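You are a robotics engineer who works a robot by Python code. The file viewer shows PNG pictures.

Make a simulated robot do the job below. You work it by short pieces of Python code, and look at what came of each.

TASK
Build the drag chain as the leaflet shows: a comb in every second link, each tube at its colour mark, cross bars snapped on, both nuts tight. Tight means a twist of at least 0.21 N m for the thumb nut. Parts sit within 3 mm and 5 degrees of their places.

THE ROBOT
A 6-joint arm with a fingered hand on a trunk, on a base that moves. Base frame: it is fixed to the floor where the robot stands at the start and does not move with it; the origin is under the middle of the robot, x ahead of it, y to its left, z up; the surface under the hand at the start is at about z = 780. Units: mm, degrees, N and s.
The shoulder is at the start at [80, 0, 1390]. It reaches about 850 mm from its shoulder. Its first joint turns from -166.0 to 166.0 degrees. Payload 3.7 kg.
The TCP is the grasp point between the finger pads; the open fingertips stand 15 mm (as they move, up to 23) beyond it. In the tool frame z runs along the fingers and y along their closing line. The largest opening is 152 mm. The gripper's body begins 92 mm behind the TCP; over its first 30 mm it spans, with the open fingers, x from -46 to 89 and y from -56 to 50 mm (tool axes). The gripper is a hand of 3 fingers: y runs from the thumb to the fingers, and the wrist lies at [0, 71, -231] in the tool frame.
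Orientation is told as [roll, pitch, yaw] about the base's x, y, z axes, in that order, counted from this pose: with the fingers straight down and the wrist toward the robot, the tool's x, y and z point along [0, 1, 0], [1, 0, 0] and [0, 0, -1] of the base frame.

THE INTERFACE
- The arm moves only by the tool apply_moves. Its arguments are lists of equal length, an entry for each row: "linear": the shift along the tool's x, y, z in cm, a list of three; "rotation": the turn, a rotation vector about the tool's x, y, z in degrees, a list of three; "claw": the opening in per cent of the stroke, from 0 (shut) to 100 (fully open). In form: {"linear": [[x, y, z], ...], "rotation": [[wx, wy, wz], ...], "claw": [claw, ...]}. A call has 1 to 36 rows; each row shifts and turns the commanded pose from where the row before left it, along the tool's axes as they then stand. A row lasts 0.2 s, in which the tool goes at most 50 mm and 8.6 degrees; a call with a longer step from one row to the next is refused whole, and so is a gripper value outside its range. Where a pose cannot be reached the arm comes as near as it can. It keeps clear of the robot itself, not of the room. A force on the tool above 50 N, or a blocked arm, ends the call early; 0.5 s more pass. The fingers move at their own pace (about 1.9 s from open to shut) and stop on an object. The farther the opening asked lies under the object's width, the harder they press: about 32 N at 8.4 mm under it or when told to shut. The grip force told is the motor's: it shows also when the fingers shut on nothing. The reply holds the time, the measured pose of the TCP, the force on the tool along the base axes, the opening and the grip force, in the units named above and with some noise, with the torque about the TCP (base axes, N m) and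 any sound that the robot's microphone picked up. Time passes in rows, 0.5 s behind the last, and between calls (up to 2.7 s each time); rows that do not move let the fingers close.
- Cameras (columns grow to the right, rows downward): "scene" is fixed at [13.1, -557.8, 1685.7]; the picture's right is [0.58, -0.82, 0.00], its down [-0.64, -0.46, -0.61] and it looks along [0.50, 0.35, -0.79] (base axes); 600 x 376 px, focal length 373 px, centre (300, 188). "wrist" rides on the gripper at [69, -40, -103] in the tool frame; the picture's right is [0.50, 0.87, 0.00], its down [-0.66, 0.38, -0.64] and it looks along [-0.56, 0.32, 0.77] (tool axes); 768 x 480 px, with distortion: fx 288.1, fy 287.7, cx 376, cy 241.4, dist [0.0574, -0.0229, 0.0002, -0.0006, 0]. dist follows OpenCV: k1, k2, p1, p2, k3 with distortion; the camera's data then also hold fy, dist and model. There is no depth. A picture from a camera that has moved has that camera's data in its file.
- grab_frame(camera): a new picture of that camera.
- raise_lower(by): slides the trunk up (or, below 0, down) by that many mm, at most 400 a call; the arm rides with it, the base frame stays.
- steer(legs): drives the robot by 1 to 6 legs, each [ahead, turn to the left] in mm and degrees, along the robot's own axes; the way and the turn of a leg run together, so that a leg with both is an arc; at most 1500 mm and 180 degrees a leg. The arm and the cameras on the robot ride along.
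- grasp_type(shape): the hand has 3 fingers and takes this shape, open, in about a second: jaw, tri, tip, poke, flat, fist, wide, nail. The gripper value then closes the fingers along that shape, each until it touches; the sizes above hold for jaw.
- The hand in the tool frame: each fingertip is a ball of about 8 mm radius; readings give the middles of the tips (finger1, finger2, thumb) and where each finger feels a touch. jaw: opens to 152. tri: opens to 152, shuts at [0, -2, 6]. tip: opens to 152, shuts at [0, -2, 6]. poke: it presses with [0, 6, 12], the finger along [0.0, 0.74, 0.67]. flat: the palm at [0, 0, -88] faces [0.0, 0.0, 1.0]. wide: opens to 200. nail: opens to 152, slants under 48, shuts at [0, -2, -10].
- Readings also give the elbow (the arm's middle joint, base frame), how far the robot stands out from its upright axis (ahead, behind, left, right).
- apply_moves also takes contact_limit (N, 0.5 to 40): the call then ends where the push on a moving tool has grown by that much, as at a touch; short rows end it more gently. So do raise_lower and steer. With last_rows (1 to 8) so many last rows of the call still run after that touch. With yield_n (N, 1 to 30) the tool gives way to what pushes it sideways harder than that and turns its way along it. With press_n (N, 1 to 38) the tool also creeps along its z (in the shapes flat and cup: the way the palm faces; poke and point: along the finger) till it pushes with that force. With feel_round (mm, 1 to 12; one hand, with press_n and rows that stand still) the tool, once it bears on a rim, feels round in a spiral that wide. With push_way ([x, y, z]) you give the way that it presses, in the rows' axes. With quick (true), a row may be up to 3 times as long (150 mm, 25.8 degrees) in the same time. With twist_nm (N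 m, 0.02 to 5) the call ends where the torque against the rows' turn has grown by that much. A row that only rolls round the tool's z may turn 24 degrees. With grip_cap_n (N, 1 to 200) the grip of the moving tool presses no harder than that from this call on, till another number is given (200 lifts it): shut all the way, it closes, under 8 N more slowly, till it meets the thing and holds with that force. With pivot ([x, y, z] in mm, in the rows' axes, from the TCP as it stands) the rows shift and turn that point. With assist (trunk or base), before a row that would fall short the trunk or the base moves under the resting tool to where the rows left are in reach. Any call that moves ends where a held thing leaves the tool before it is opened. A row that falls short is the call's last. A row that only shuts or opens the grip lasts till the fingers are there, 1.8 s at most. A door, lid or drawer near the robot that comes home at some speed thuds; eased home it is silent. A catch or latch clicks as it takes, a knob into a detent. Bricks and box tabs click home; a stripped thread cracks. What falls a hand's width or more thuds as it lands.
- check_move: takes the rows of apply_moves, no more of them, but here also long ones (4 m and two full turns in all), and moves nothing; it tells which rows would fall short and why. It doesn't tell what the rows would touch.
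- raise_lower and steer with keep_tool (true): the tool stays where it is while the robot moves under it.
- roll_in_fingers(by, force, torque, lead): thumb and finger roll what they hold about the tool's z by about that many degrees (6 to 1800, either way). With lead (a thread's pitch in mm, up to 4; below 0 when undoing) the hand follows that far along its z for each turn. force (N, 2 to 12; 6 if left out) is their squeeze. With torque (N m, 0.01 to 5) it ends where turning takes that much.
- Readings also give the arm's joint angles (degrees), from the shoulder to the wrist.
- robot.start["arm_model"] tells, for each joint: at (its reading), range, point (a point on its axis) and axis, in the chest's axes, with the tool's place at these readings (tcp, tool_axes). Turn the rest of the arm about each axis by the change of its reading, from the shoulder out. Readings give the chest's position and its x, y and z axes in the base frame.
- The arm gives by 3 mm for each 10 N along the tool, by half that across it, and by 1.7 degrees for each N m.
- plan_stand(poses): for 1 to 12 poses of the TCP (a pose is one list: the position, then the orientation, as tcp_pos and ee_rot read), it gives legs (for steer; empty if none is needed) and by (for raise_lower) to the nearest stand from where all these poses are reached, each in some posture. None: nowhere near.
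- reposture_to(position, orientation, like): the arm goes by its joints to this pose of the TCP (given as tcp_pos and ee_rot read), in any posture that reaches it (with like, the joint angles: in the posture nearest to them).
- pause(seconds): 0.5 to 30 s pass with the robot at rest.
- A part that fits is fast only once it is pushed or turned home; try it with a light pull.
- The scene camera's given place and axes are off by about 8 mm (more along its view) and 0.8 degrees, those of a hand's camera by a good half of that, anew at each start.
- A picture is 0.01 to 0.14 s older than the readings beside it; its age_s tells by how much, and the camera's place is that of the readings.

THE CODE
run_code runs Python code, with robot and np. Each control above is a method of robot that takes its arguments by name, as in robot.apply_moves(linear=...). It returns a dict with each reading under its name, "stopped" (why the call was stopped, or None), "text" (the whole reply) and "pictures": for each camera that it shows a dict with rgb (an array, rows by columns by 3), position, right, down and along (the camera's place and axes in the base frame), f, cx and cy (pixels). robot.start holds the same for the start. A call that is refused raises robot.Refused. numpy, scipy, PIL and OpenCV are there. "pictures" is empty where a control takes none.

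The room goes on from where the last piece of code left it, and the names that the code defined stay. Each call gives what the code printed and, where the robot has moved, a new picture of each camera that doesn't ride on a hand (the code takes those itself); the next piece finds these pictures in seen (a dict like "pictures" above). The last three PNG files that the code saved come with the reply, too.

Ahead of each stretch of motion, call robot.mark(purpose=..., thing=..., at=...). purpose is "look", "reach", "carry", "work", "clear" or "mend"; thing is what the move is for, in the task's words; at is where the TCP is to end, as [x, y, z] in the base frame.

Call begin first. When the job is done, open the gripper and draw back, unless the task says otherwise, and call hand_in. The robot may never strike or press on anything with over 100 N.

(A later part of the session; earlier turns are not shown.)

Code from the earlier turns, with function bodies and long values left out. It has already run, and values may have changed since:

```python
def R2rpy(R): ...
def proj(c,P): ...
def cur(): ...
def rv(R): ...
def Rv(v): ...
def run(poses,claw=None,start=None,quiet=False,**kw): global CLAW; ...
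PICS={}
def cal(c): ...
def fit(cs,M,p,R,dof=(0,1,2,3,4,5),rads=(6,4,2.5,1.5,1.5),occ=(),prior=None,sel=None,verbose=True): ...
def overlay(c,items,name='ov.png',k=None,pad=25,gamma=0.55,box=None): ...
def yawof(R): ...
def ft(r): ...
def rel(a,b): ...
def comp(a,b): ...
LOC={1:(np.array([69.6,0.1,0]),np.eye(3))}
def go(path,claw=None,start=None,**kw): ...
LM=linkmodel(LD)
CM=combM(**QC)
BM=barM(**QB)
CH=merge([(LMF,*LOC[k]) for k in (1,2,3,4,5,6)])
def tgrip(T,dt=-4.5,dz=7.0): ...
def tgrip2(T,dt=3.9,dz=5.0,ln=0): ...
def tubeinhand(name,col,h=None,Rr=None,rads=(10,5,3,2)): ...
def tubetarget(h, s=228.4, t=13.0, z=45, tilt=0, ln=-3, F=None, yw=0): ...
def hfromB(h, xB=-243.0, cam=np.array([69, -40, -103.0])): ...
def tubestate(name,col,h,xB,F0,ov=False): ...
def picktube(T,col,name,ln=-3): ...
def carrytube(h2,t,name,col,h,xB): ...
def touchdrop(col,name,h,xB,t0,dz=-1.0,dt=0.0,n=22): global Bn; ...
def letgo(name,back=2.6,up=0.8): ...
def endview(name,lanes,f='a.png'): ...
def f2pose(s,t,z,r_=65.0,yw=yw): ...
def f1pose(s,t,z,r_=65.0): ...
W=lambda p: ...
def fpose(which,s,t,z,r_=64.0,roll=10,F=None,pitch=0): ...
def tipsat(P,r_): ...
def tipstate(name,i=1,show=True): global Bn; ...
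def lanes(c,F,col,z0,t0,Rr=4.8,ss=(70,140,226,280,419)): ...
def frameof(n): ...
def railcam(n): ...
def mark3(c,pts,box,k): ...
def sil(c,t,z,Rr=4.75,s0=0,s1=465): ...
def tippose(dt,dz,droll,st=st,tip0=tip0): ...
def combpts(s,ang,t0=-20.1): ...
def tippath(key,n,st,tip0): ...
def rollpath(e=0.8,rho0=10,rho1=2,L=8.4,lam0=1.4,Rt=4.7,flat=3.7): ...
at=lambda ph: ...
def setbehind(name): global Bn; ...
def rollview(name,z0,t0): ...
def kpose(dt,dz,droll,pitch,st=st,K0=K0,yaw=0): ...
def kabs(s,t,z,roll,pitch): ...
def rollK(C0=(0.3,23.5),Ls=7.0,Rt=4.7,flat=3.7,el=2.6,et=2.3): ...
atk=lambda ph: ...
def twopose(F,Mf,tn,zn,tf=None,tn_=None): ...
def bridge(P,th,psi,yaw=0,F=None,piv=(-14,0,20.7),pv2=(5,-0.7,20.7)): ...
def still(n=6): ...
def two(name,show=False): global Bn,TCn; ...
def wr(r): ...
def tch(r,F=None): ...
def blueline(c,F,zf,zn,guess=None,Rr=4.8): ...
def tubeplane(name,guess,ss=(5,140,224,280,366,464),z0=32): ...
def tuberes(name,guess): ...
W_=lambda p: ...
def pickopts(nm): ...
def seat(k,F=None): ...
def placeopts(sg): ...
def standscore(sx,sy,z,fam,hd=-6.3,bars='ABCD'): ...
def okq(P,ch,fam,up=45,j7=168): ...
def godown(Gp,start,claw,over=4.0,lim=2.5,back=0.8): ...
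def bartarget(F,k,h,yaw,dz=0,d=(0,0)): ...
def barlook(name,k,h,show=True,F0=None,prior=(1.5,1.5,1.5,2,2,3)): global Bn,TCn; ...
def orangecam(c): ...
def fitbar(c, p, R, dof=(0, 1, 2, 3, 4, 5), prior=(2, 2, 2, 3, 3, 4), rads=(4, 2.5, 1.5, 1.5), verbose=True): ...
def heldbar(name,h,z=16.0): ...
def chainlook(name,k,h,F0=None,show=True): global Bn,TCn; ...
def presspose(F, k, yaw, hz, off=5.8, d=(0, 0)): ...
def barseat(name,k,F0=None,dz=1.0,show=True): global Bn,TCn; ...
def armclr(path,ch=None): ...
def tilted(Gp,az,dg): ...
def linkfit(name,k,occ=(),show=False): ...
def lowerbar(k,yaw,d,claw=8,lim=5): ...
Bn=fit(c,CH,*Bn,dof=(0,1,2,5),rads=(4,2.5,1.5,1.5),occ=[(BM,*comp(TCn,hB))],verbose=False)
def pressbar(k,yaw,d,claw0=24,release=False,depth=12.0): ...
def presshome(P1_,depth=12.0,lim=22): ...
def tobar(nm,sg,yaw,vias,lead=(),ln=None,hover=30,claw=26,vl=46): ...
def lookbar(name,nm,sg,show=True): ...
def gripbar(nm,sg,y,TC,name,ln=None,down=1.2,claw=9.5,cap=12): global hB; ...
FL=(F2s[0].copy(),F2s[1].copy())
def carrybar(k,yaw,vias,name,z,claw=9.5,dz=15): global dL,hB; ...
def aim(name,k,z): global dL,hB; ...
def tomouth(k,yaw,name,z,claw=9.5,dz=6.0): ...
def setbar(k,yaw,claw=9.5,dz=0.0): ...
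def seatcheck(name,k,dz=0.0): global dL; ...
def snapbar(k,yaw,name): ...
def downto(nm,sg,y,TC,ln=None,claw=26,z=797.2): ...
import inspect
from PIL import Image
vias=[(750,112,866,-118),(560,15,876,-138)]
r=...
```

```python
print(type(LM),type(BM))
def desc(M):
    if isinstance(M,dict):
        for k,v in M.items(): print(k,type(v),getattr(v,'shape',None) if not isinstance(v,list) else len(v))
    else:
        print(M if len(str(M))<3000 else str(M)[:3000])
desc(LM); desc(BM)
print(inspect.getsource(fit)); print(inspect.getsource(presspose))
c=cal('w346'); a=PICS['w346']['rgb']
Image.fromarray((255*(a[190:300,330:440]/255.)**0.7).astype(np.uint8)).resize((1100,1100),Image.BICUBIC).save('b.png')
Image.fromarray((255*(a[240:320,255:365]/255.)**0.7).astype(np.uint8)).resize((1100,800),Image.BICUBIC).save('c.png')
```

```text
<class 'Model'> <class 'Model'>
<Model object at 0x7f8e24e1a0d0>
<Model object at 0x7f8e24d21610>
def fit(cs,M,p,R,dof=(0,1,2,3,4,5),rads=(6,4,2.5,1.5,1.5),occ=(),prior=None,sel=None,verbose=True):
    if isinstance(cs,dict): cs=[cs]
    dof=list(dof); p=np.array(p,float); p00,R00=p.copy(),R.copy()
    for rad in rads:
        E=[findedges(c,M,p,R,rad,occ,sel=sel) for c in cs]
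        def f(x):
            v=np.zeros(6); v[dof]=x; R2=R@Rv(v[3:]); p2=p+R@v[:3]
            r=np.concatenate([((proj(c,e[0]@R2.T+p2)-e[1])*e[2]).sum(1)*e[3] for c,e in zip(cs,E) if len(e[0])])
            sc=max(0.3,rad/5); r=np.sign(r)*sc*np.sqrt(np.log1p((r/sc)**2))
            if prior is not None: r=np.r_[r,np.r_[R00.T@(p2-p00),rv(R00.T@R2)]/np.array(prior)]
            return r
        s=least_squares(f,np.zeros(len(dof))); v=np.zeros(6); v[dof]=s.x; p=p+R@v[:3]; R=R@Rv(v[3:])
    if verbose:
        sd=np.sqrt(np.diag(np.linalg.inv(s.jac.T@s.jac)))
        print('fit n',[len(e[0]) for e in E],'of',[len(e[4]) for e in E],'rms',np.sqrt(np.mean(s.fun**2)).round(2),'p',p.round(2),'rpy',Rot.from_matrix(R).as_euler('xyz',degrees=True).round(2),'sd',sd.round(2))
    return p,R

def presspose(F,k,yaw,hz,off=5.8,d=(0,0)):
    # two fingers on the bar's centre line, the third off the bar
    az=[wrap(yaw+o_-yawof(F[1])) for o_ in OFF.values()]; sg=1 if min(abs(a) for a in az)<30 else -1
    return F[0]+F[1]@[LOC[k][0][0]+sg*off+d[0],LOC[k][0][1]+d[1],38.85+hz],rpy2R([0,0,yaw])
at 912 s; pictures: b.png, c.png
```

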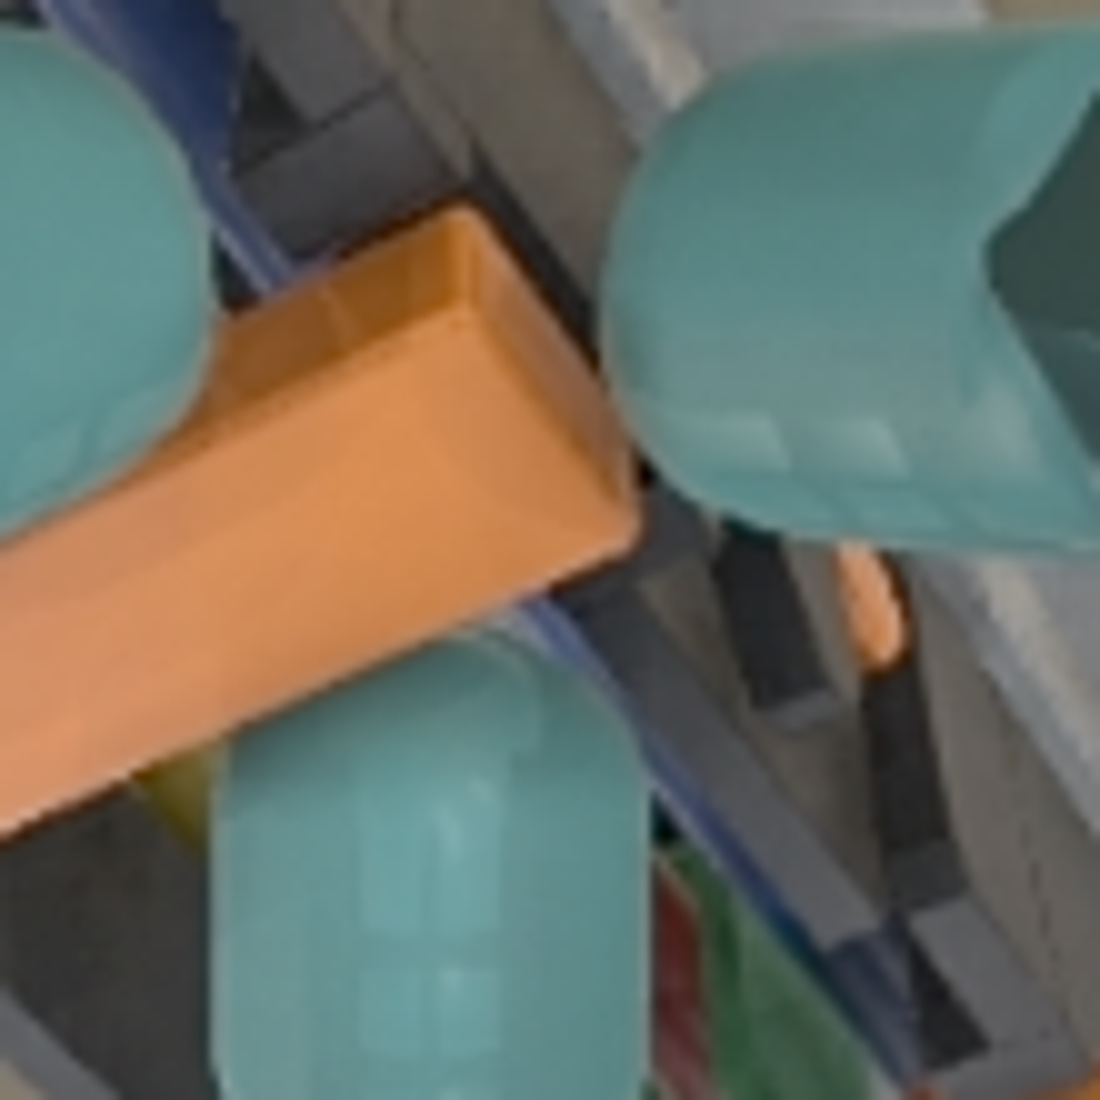

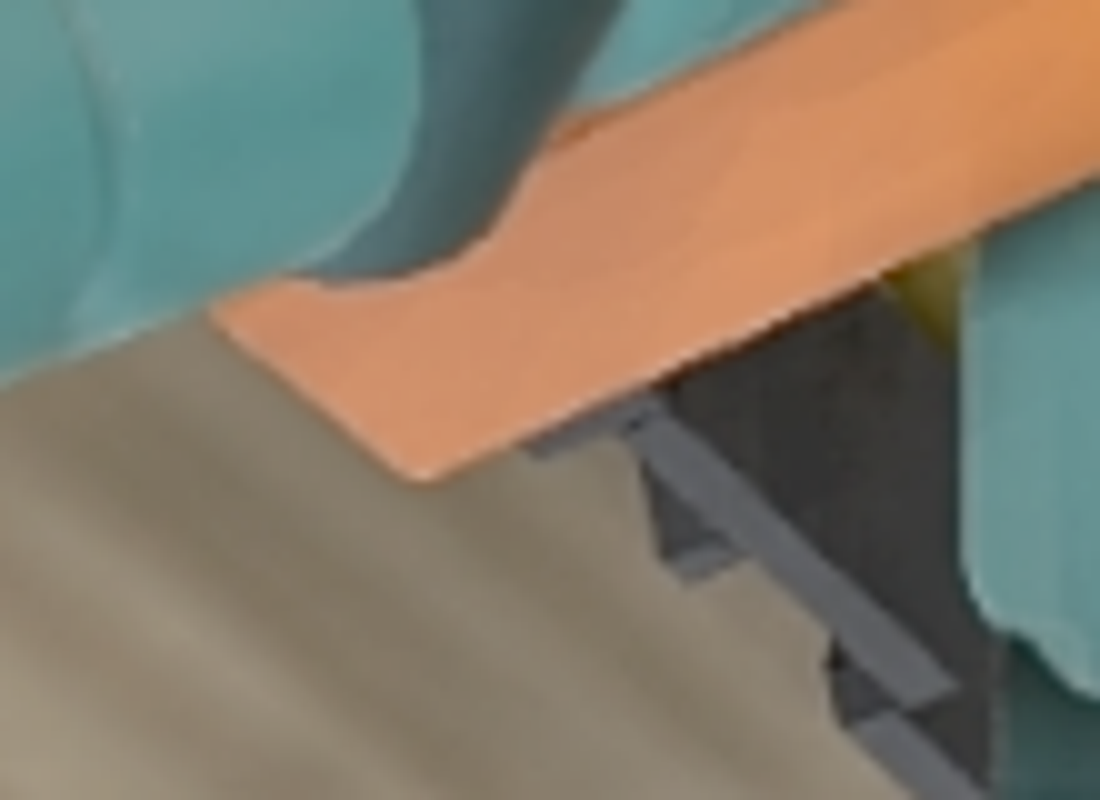

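```python
for M in (LM,BM):
    for k,v in vars(M).items(): print(k,type(v).__name__,getattr(v,'shape',None) if not isinstance(v,list) else len(v))
for nm in [n for n in PICS if n.startswith('w3') and len(n)==4 and int(n[1:])>=310]:
    p,R=PICS[nm]['tcp']; print(nm,p.round(1),R2rpy(R).round(1),np.array(PICS[nm]['fingertips'])[2].round(1))
```

```text
solids list 19
H list 19
E ndarray (130, 2, 3)
solids list 3
H list 3
E ndarray (12, 2, 3)
Traceback (most recent call last):
  File "code452", line 3, in <module>
    for nm in [n for n in PICS if n.startswith('w3') and len(n)==4 and int(n[1:])>=310]:
                                                                       ~~~^^^^^^^
ValueError: invalid literal for int() with base 10: '37g'
at 912 s; pictures: none, as the robot has not moved
```

```python
for M in (LM,BM):
    for s_ in M.solids:
        try:
            v=np.array(s_ if not isinstance(s_,tuple) else s_[0]); print(v.min(0).round(1),v.max(0).round(1),len(v))
        except Exception as e: print(s_)
    print()
for nm in [n for n in PICS if n[1:].isdigit() and n[0]=='w' and int(n[1:])>=305]:
    p,R=PICS[nm]['tcp']; print(nm,p.round(1),R2rpy(R).round(1),np.array(PICS[nm]['fingertips'])[2].round(1))
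```

```text
[-13.4 -20.    0. ] [13.4 20.   3. ] 8
[-13.4 -20.    3. ] [-10.4  20.    4.7] 8
[ 10.4 -20.    3. ] [13.4 20.   4.7] 8
[-14.8  20.    0. ] [14.8 28.5 31. ] 8
[-14.8  20.   31. ] [-8.4 28.5 34.9] 8
[ 8.4 20.  31. ] [14.8 28.5 34.9] 8
[14.8 24.2  0. ] [28.8 28.5 34.9] 10
[28.8 24.2  0. ] [39.5 28.5 12. ] 8
[39.5 24.2  0. ] [50.2 28.5 34.9] 14
[-49.3  20.    0. ] [-14.8  23.4  34.9] 12
[-39.2  23.4  12.4] [-29.2  28.5  22.4] 24
[-14.8 -28.5   0. ] [ 14.8 -20.   31. ] 8
[-14.8 -28.5  31. ] [ -8.4 -20.   34.9] 8
[  8.4 -28.5  31. ] [ 14.8 -20.   34.9] 8
[ 14.8 -28.5   0. ] [ 28.8 -24.2  34.9] 10
[ 28.8 -28.5   0. ] [ 39.5 -24.2  12. ] 8
[ 39.5 -28.5   0. ] [ 50.2 -24.2  34.9] 14
[-49.3 -23.4   0. ] [-14.8 -20.   34.9] 12
[-39.2 -28.5  12.4] [-29.2 -23.4  22.4] 24

[ -7.7 -28.5   2.8] [ 7.7 28.5 10.6] 8
[ -6.  -19.2   0. ] [  6.  -16.8   2.8] 8
[-6.  16.8  0. ] [ 6.  19.2  2.8] 8

w305 [ 732.6 -617.   796. ] [   0.3    0.3 -139. ] [ -0.2 -27.8   5.6]
w306 [ 731.3 -616.3  796.7] [   0.3    0.3 -139. ] [ -0.9 -16.1   5.3]
w307 [ 731.8 -615.9  827.6] [  -0.2    0.3 -139. ] [ -0.9 -16.1   5.3]
w308 [475.5 213.4 839.5] [ -0.2  -0.1 -64.5] [  0.1 -14.8   3.6]
w309 [479.4 214.9 831.7] [ -0.4  -0.3 -65.7] [  0.1 -14.8   3.6]
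w310 [477.8 214.5 827.5] [  0.1   0.1 -66.3] [  0.1 -14.8   3.6]
w311 [458.4 211.  842.5] [  0.2   0.  -36.5] [  0.5 -25.9   6.4]
w312 [456.6 209.1 845.4] [ -0.2   0.  -36. ] [ 0.2 -4.3  6.6]
w313 [ 850.7 -543.5  838.6] [   3.    11.4 -124.7] [  0.7 -28.    5.7]
w314 [ 886.3 -508.4  798. ] [   1.     3.9 -118. ] [  0.7 -28.    5.7]
w315 [ 887.2 -508.2  796.3] [   1.     2.4 -117.7] [  0.  -16.8   2.6]
w316 [ 881.  -513.4  822.8] [   2.3    6.  -117.4] [ -0.1 -16.8   4.6]
w317 [425.5 142.2 885.7] [  -0.1    0.2 -126. ] [ -0.5 -15.9   3. ]
w318 [429.6 148.4 834.7] [  -0.1    0.2 -126. ] [ -0.5 -15.9   3. ]
w319 [428.2 148.9 832.1] [   0.3   -0.5 -126.1] [ -0.5 -14.4   4.3]
w320 [427.9 148.7 832.2] [   0.3   -0.4 -126.1] [  0.  -26.    5.9]
w321 [448.  139.7 840.5] [  -0.4    0.  -156.4] [-0.2 -8.2  6.6]
w322 [449.3 143.6 859.5] [   0.2    0.7 -156.3] [  0.1 -25.5   6.5]
w323 [738.7 289.5 824.3] [   0.2    0.  -162. ] [ -0.2 -28.4   6. ]
w324 [737.2 293.5 793.7] [   0.2    0.  -162. ] [  0.  -21.2   3.9]
w325 [737.3 291.9 797. ] [   0.2    0.  -162. ] [ -0.4 -27.    6.4]
w326 [737.1 295.4 823.3] [  -0.3    0.  -160.2] [  0.2 -15.1   2.9]
w327 [462.6  72.5 842.3] [  0.    0.  172.3] [  0.3 -15.3   3.5]
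w328 [461.5  74.2 831.3] [  0.1   0.  171.9] [  0.3 -15.3   3.5]
w329 [462.   73.6 826.5] [  0.   -0.1 172.8] [  0.2 -25.6   5.6]
w330 [444.3  83.8 854.4] [ -0.4   0.2 144.2] [ -0.1 -27.5   6.3]
w331 [802.5  12.3 820. ] [   4.4   -2.5 -142.2] [ -0.1 -27.5   6.3]
w332 [806.3  13.3 797.4] [   1.9   -1.  -141.5] [ -0.1 -27.5   6.3]
w333 [803.5  15.3 825.9] [   1.3   -0.6 -141.9] [ 0.6 -7.7 -0.2]
w334 [804.9  15.1 799.7] [   1.3   -0.6 -142.1] [  0.1 -27.8   6.7]
w335 [803.7  16.4 795.6] [   0.5   -0.4 -143.2] [  0.1 -27.8   6.7]
w336 [803.3  15.1 825.2] [   1.    -0.5 -142.8] [ -0.3 -15.7   3.4]
w337 [454.    6.  840.7] [ -0.2   0.  172. ] [ -0.3 -15.7   3.4]
w338 [452.8   4.9 833.6] [ -0.1  -0.1 171.4] [ -0.5 -17.6   2.9]
w339 [454.2   4.  825.7] [ -0.1  -0.1 171.4] [ -0.2 -24.    5.1]
w340 [434.3  12.  854.5] [  0.3   0.1 143.9] [  0.9 -28.    6.1]
w341 [906.2 165.5 827.5] [  -0.2   -0.1 -117.2] [  0.9 -28.    6.1]
w342 [905.1 164.5 794.2] [   0.    -0.1 -117.3] [  0.9 -28.    6.1]
w343 [907.4 164.6 823.1] [   0.3    0.4 -116.9] [ -0.3 -17.7   2.8]
w344 [407.7 -56.2 845.6] [  0.1   0.1 113.2] [ -0.3 -17.7   2.8]
w345 [406.2 -58.4 830.8] [  0.1   0.1 112.4] [ -0.3 -17.7   2.8]
w346 [405.5 -60.7 828.8] [  0.1   0.1 112.4] [  0.3 -21.7   4.1]
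at 912 s; pictures: none, as the robot has not moved
```

```python
c=cal('w346'); Lk_=comp(Bn,(LOC[5][0]+[dL[0],dL[1],0],np.eye(3))); S0_=comp(Lk_,(np.array([0,0,28.2]),np.eye(3)))
print(rel(Lk_,(c['position'],np.eye(3)))[0].round(1))
for dx,dz,ry in [(0,3,0),(-1.5,2.5,10),(1.5,2.5,-10),(-1.5,3.9,0),(0,1,0)]:
    S_=comp(S0_,(np.array([dx,0,dz]),Rv(np.array([0,ry,0.]))))
    b=fit(c,BM,*S_,rads=(5,3,2,1.5,1.5),prior=(5,5,5,20,20,5),occ=[(LM,*Lk_)],verbose=True); e=rel(S0_,b); print('   ->',e[0].round(2),rv(e[1]).round(2))
u=proj(c,S0_[0]+[0,0,8]).round().astype(int); overlay(c,[(LM,*Lk_),(BM,*b)],'a.png',k=9,box=(265,190,415,300))
```

```text
[ 67.7 -64.2 141. ]
fit n [84] of [85] rms 0.23 p [428.15 -63.52 813.42] rpy [ -0.05  -0.17 -96.08] sd [0.73 0.58 0.92 0.93 1.37 0.63]
   -> [0.46 0.38 3.39] [-0.05 -0.17  0.34]
fit n [84] of [85] rms 0.23 p [428.28 -63.36 813.22] rpy [  0.19   0.05 -96.26] sd [0.7  0.56 0.89 0.91 1.35 0.59]
   -> [0.29 0.49 3.18] [0.19 0.05 0.16]
fit n [94] of [95] rms 0.25 p [427.92 -64.11 813.71] rpy [ -0.36  -5.4  -95.71] sd [0.88 0.68 0.94 0.89 1.1  0.72]
   -> [1.07 0.22 3.68] [-0.33 -5.4   0.69]
fit n [93] of [95] rms 0.25 p [427.98 -64.04 813.62] rpy [ -0.31  -5.3  -95.75] sd [0.89 0.7  0.96 0.91 1.11 0.73]
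   -> [1.   0.26 3.59] [-0.28 -5.31  0.65]
fit n [76] of [77] rms 0.24 p [426.88 -63.49 813.55] rpy [  3.98   0.23 -98.93] sd [0.81 0.55 1.02 1.1  1.61 0.72]
   -> [ 0.58 -0.89  3.52] [ 3.98  0.14 -2.52]
at 912 s; pictures: a.png
```

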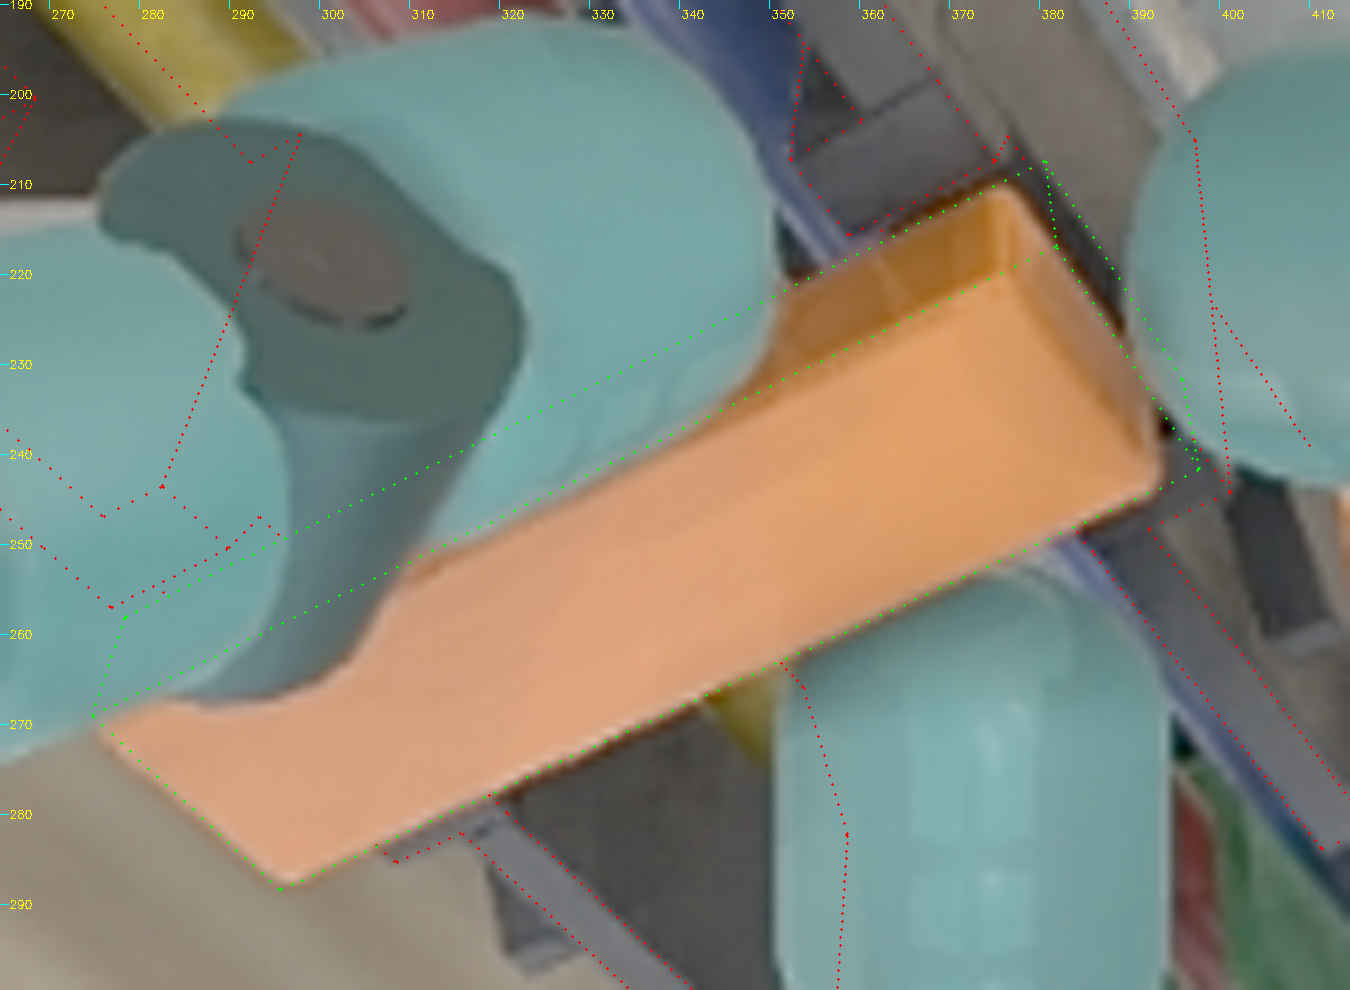

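```python
st=cur(); G_=(st[0]+[0,0,1.0],st[1]); r=run([st,G_],[30,30],start=st); ft(r); e=seatcheck('w347',5,1.5)
```

```text
time_s: 912.4 | tcp_pos: [404.1, -59.6, 826.7] | ee_rot: [0.1, 0.1, 112.4] | force: [0.3, -0.7, 0.3] | ft_torque: [0.02, 0.0, -0.01] | opening: 44.8 | grasp_force: 0.1 | joint angles: [88.5, -8.6, 0.0, 115.3, 19.7, -71.6, 149.6] {"joints allow a turn about the tool's z of": [10.0, -70.0], 'stops so far': 1}
   err [-1.4  1.1 -3.1] [0. 0. 0.]
  tips [[26.8, 15.2, 5.5], [-27.1, 14.8, 6.3], [0.3, -31.7, 5.5]] touch None grip 0.1 open 44.8
frame [-0.7  1.5 -1.3] [ 0.    0.   -0.25] | bar off seat [ 0.23 -0.49  1.01] rot [0.05 0.   0.28] ends dz near,far [1. 1.]
link 5 shift [ 0.35 -0.33]
   bar on link [-0.04 -0.2   1.11] rot [-0.05  0.    0.33]
at 912 s; pictures: scene, a.png
```

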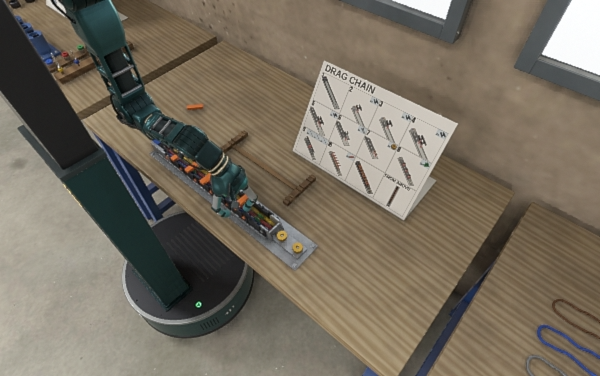

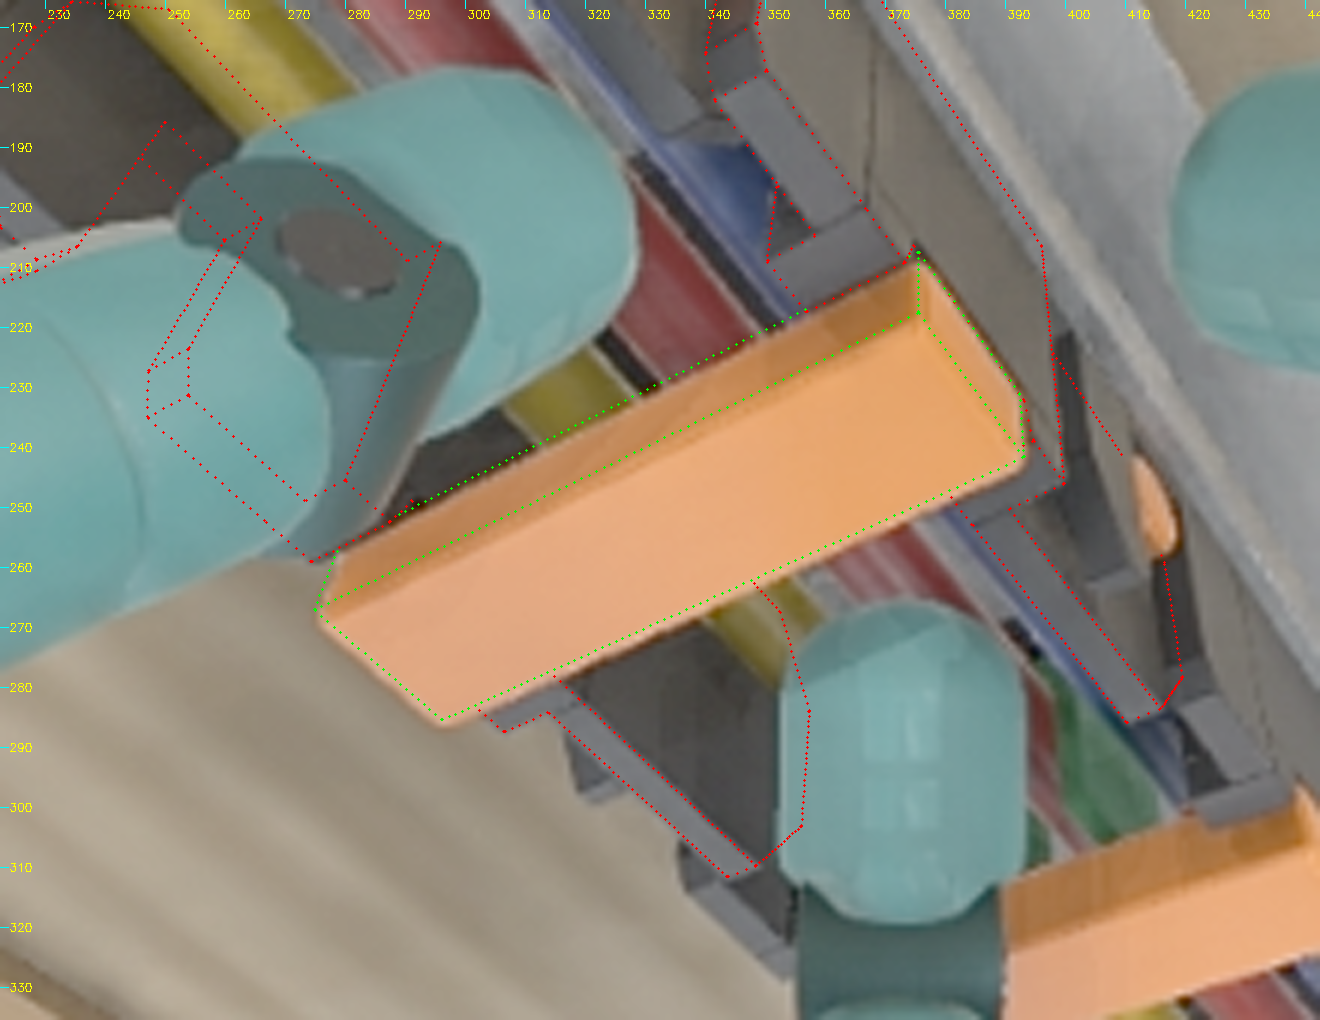

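```python
pressbar.__defaults__=(30,False,12.0)
print(yawof(Bn[1])-120)
ok=snapbar(5,yawof(Bn[1])-120,'w348'); print(ok)
```

```text
-216.4033660093104
time_s: 914.7 | tcp_pos: [430.3, -56.5, 841.0] | ee_rot: [0.0, 0.1, 143.8] | force: [-0.6, -0.1, 1.3] | ft_torque: [-0.01, 0.0, -0.01] | opening: 2.3 | grasp_force: 0.0 | joint angles: [89.1, -4.5, 0.0, 114.1, 34.7, -88.5, 123.7] {'touch': [[5.9, 2.4, 12.8], None, None], "joints allow a turn about the tool's z of": [40.0, -40.0], 'stops so far': 1}
   err [1.7 0.7 1.1] [-0.06 -0.08  0.2 ]
time_s: 917.1 | tcp_pos: [429.1, -57.6, 838.4] | ee_rot: [0.4, 0.5, 143.8] | force: [0.8, 4.1, 23.3] | ft_torque: [0.02, 0.02, 0.01] | opening: 0.1 | grasp_force: 32.2 | joint angles: [89.6, -4.3, 0.0, 113.2, 35.0, -87.8, 122.8] {'mean force': [-0.45, 4.58, 23.95], "joints allow a turn about the tool's z of": [40.0, -40.0], 'heard': 'snap', 'stops so far': 1}
HEARD snap
frame [-1.3  0.2 -0.1] [ 0.    0.   -0.01] | bar off seat [-0.03 -0.   -0.59] rot [-0.09 -0.    0.01] ends dz near,far [-0.6 -0.6]
link 5 shift [-0.03 -0.07]
   bar on link [-0.01 -0.   -0.61] rot [-0.08 -0.    0.01]
True
at 919 s; pictures: scene, a.png
```

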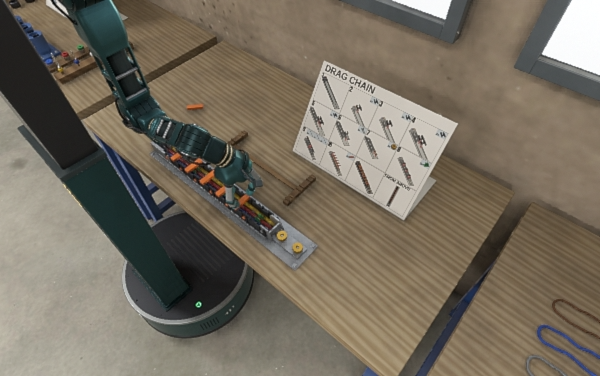

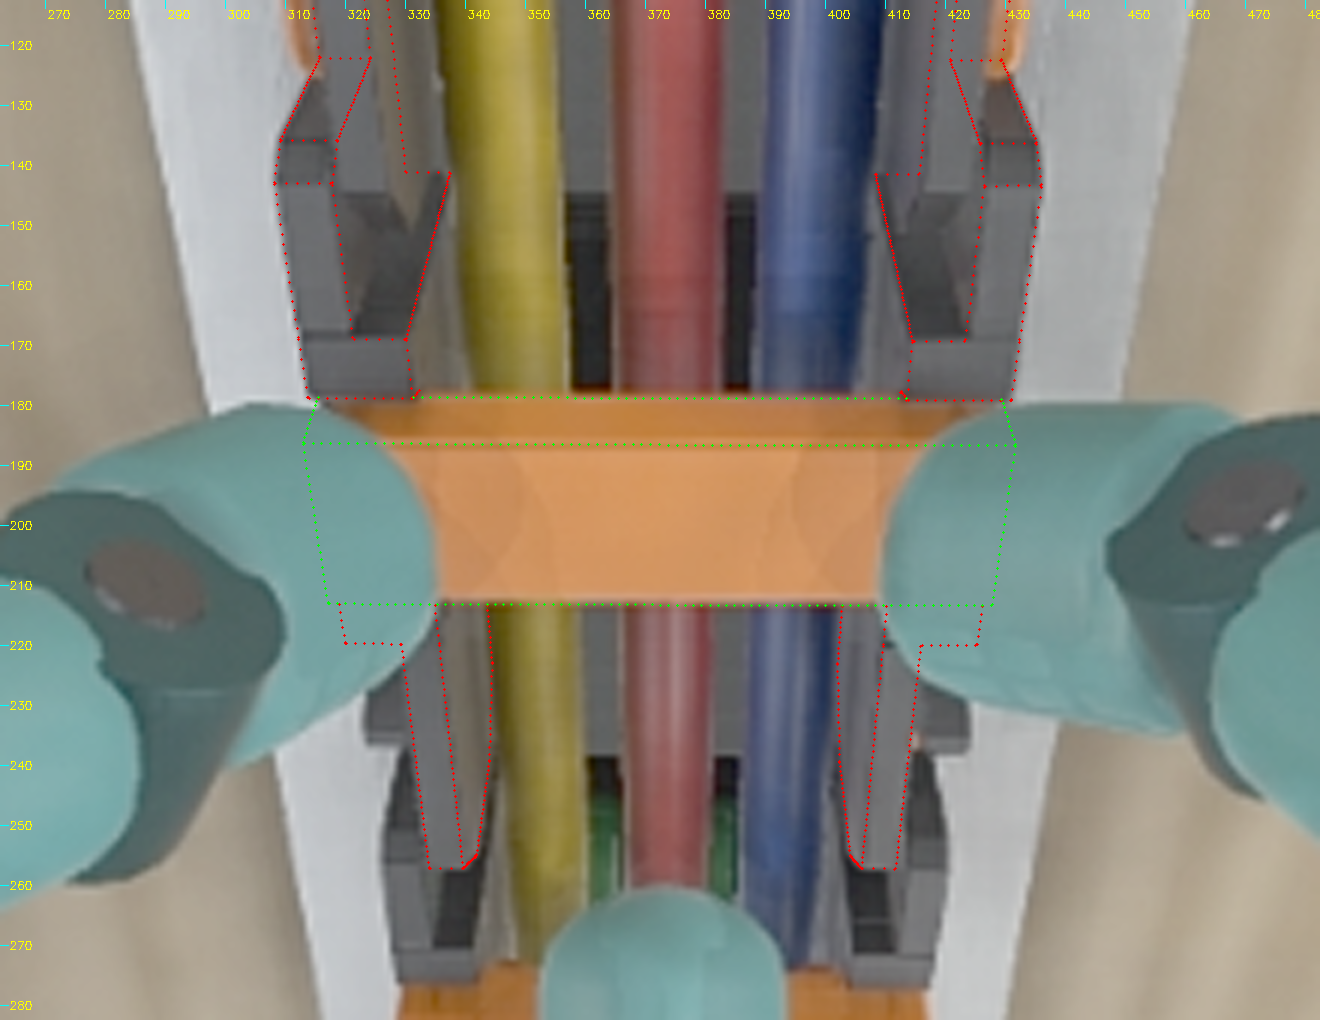

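```python
a=PICS['w348']['rgb']
Image.fromarray((255*(a[0:150,280:470]/255.)**0.75).astype(np.uint8)).resize((1330,1050),Image.BICUBIC).save('b.png')
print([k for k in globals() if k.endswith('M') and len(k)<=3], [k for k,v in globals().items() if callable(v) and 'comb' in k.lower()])
Gp,path=tobar('A','f1',-106.9,[(560,35,872,-135),(660,180,868,-133)])
print(Gp[0].round(1)); print(np.array([np.r_[p_[0],R2rpy(p_[1])[2]] for p_ in path]).round())
```

```text
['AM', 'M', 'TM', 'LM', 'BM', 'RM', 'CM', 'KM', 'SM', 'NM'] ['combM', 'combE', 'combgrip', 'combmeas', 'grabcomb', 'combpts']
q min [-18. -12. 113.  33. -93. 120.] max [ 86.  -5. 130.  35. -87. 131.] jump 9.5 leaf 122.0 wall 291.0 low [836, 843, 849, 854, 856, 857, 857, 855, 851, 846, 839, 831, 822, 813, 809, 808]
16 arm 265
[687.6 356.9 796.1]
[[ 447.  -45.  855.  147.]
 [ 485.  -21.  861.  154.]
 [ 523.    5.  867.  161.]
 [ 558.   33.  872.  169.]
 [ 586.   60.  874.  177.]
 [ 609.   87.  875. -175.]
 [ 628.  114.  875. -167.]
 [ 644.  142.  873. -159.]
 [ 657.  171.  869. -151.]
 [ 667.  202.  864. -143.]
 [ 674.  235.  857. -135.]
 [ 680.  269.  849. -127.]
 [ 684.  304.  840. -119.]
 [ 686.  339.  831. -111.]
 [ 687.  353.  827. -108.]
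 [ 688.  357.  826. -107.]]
at 919 s; pictures: b.png
```

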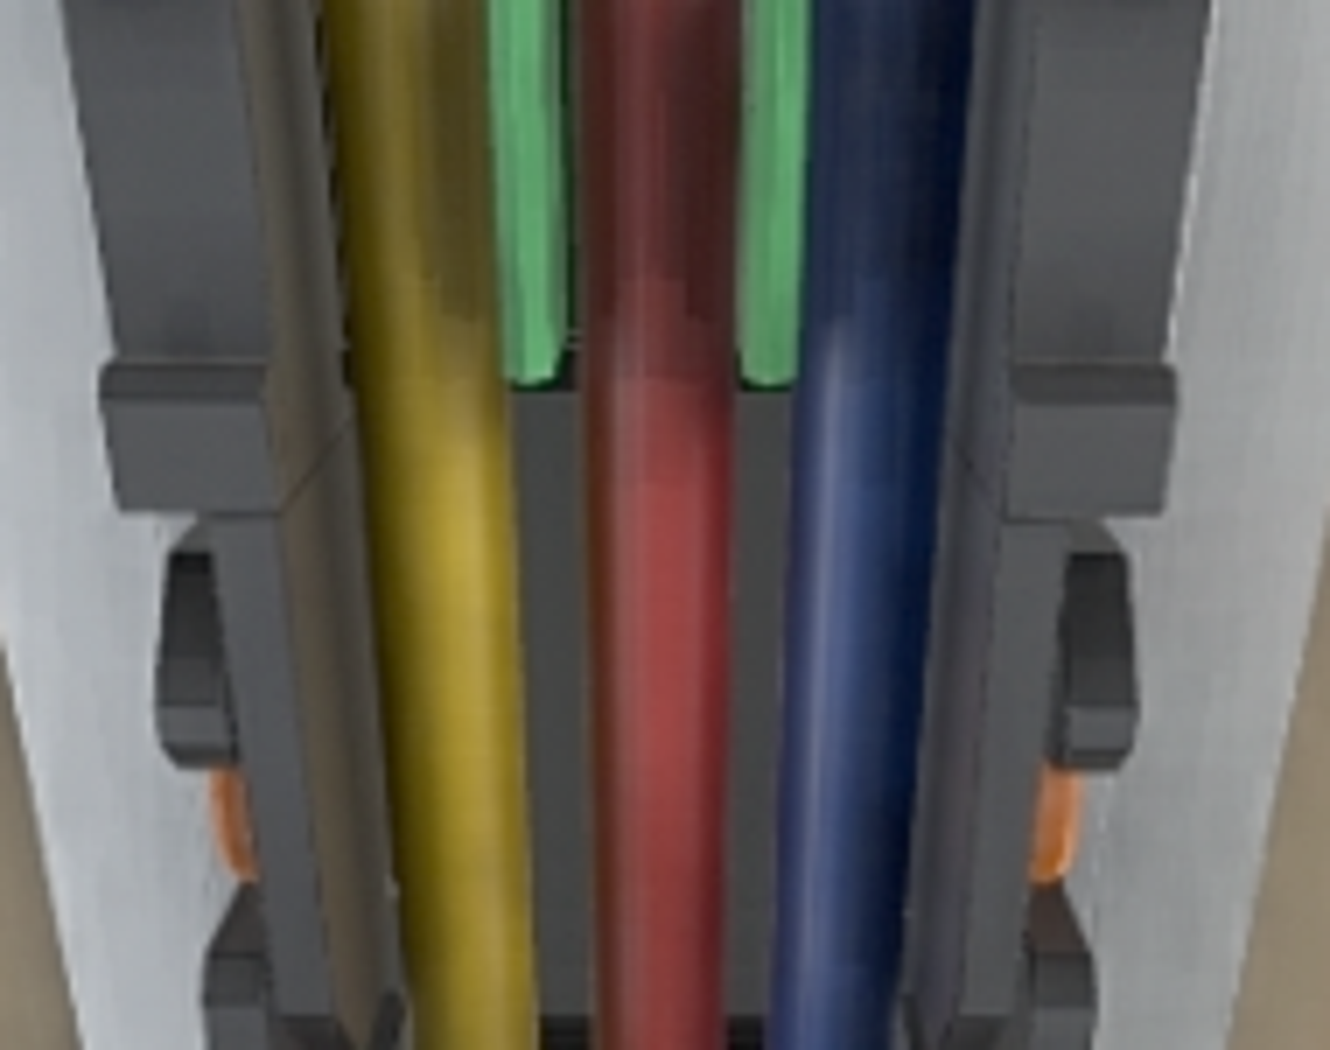

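```python
for n_ in ['CM','KM']:
    M=globals()[n_]; print(n_)
    for s_ in M.solids:
        v=np.array(s_); print(v.min(0).round(1),v.max(0).round(1),len(v))
```

```text
CM
[ -9.8 -19.2   0. ] [ 9.8 19.2  3.4] 8
[-9.8 -8.1  3.4] [ 9.8 -5.4 24.3] 12
[-9.8  5.4  3.4] [ 9.8  8.1 24.3] 12
KM
[-14.9 -19.6   0. ] [88.8 19.6  5.2] 8
[-14.9 -20.    0. ] [-11.1  20.   26.8] 8
[-49.3  20.    0. ] [ 0.9 23.4 34.9] 14
[-39.9  23.4  12.4] [-29.9  28.5  22.4] 24
[-49.3 -23.4   0. ] [  0.9 -20.   34.9] 14
[-39.9 -28.5  12.4] [-29.9 -23.4  22.4] 24
at 919 s; pictures: none, as the robot has not moved
```

```python
c=cal('w348'); L6=comp(Bn,LOC[6]); C6=comp(L6,(np.array([0,0,3.0]),np.eye(3)))
overlay(c,[(CM,*C6),(LM,*L6)],'a.png',k=7,box=(280,0,470,130))
c=cal('w344'); F4=fit(c,CH,FL[0]+[0,0,-.3],FL[1],dof=(0,1,2,5),rads=(6,4,2.5,1.5,1.5),verbose=False); L6=comp(F4,LOC[6]); C6=comp(L6,(np.array([0,0,3.0]),np.eye(3)))
u=proj(c,C6[0]+[0,0,20]).round().astype(int); print(u)
overlay(c,[(CM,*C6)],'b.png',k=8,box=(max(u[0]-80,0),max(u[1]-60,0),u[0]+80,u[1]+70))
```

```text
[237  89]
at 919 s; pictures: a.png, b.png
```

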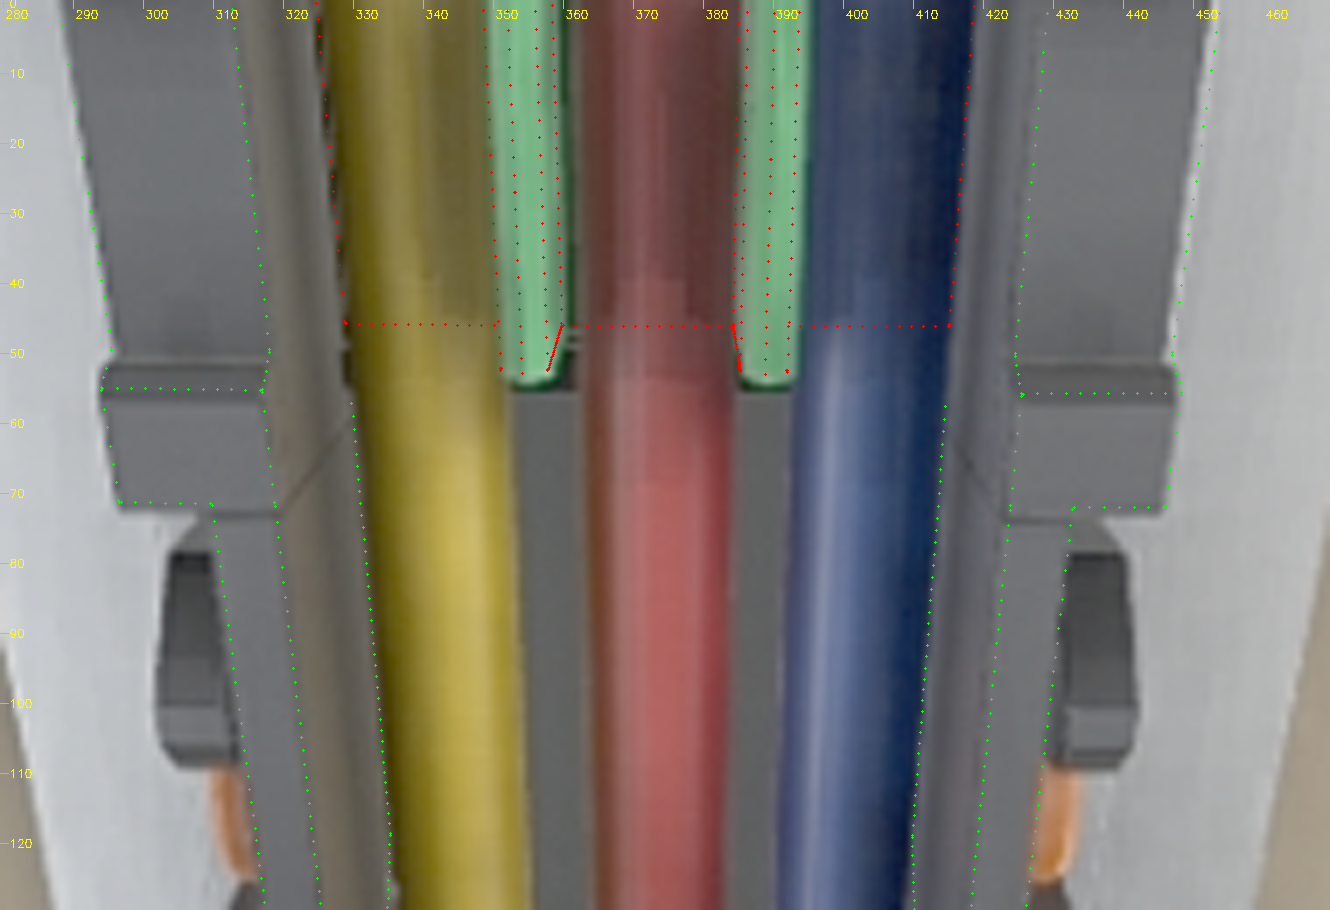

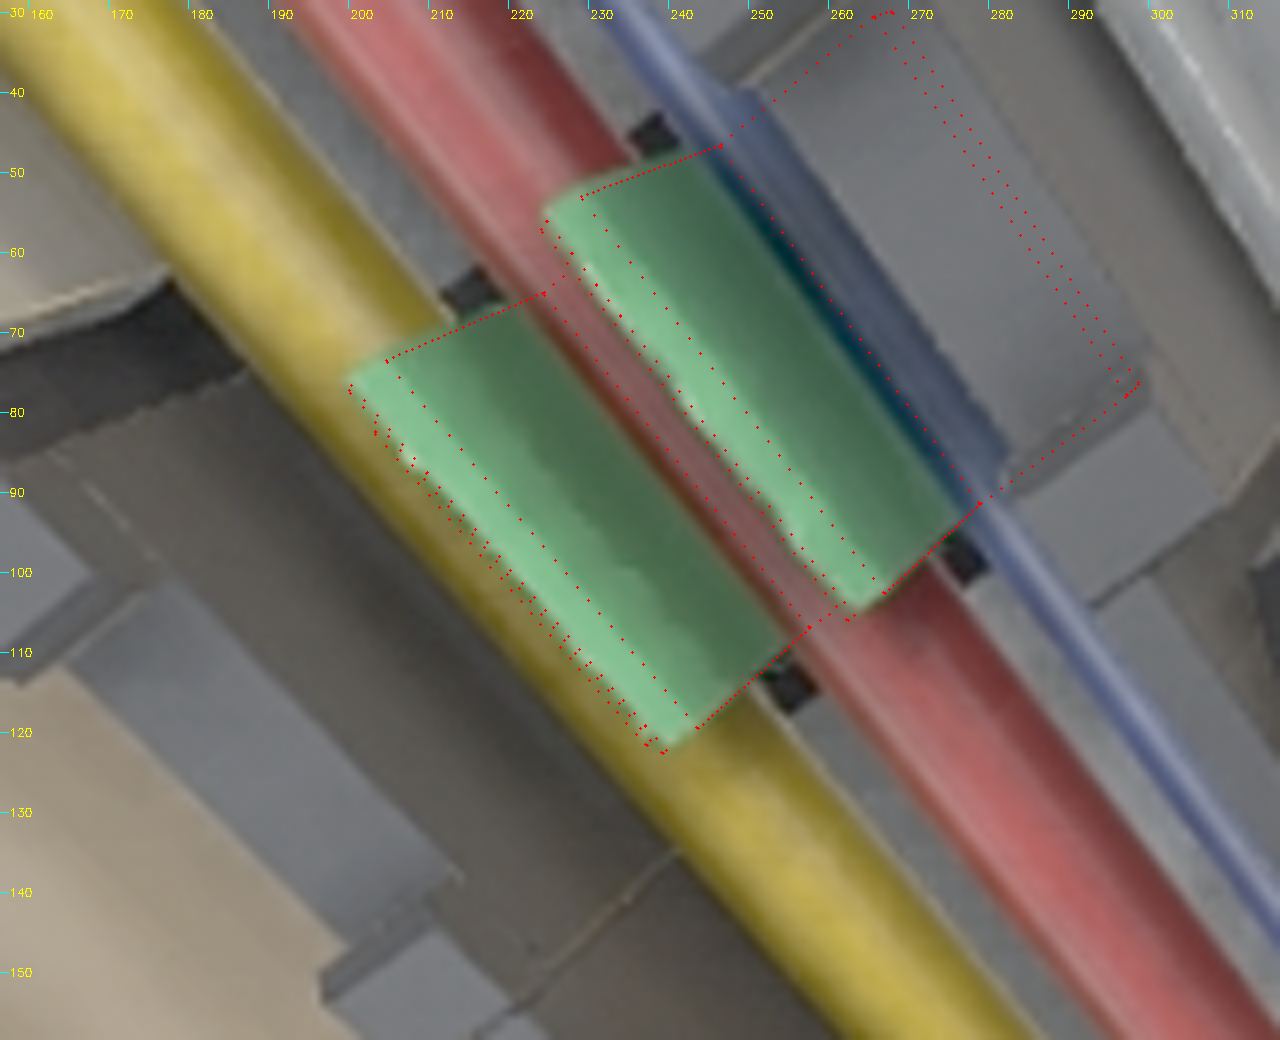

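```python
robot.mark(purpose='reach',thing='cross bar',at=Gp[0].round().tolist())
r=go(path+[path[-1]],26); ft(r)
TC,y=lookbar('w349','A','f1')
```

```text
time_s: 922.2 | tcp_pos: [690.8, 356.6, 828.2] | ee_rot: [0.1, 0.1, -107.2] | force: [-0.3, -0.3, -0.9] | ft_torque: [0.03, -0.02, -0.02] | opening: 37.9 | grasp_force: 0.1 | joint angles: [-17.9, -5.9, 0.0, 112.9, 35.4, -87.3, 120.5] {"joints allow a turn about the tool's z of": [40.0, -40.0], 'stops so far': 1}
   err [ 3.2 -0.3  2.1] [ 0.07 -0.12 -0.3 ]
  tips [[23.3, 14.4, 6.5], [-24.2, 13.7, 5.9], [-0.2, -28.2, 5.2]] touch None grip 0.1 open 37.9
fit n [107] of [107] rms 0.23 p [674.4  371.06 779.1 ] rpy [   0.      0.   -138.05] sd [0.1  0.18 0.36]
moved [-0.  -0.6  0. ] [ 0.   0.  -1.2]
tcp in bar [-2.1 21.9 48.4] yaw err 0.85
at 922 s; pictures: scene, a.png
```

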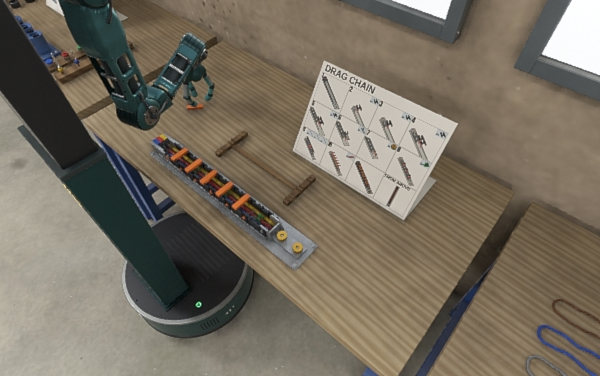

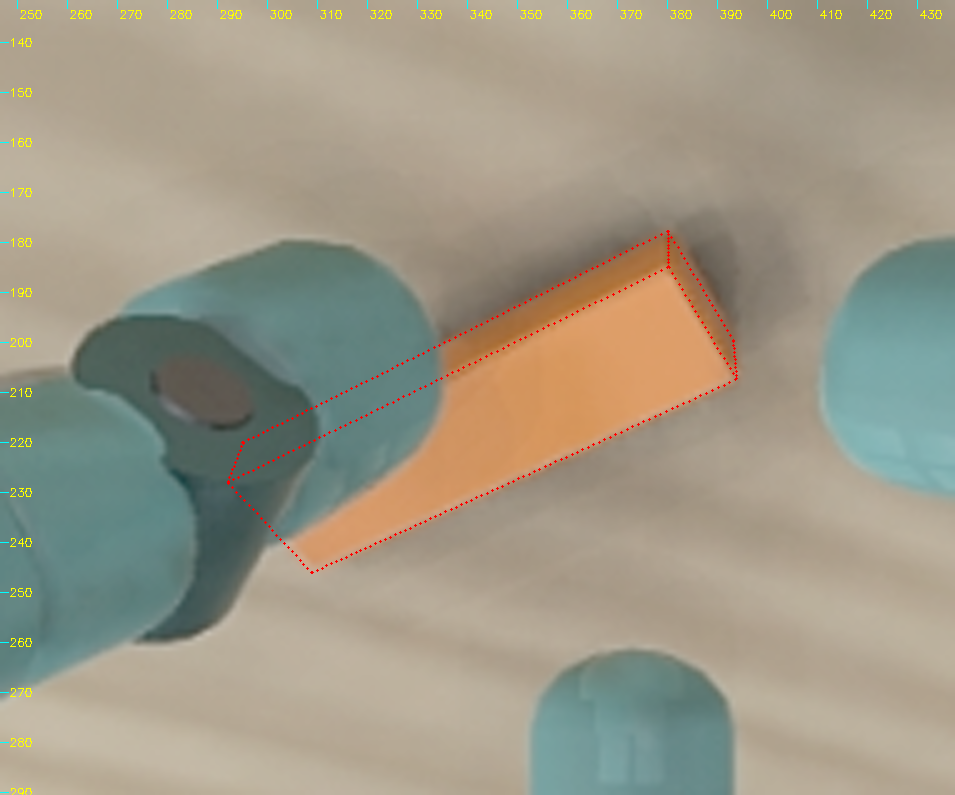

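```python
Gp=downto('A','f1',y,TC,z=795.4)
TC,y=lookbar('w350','A','f1')
```

```text
time_s: 924.1 | tcp_pos: [688.0, 354.8, 796.6] | ee_rot: [0.0, 0.0, -107.7] | force: [0.4, -0.4, -0.3] | ft_torque: [0.0, 0.03, -0.01] | opening: 37.9 | grasp_force: 0.0 | joint angles: [-17.9, -7.1, 0.0, 107.1, 35.7, -81.3, 117.0] {'mean force': [0.15, 0.05, -0.14], "joints allow a turn about the tool's z of": [40.0, -50.0], 'stops so far': 1}
  tips [[23.3, 14.4, 6.5], [-24.2, 13.7, 5.9], [-0.2, -28.2, 5.2]] touch None grip 0.0 open 37.9
fit n [145] of [145] rms 0.28 p [675.09 369.86 779.1 ] rpy [   0.      0.   -138.19] sd [0.07 0.14 0.28]
moved [0.3 1.4 0. ] [ 0.   0.  -0.1]
tcp in bar [ 0.7 18.7 16.4] yaw err 0.44
at 924 s; pictures: scene, a.png
```

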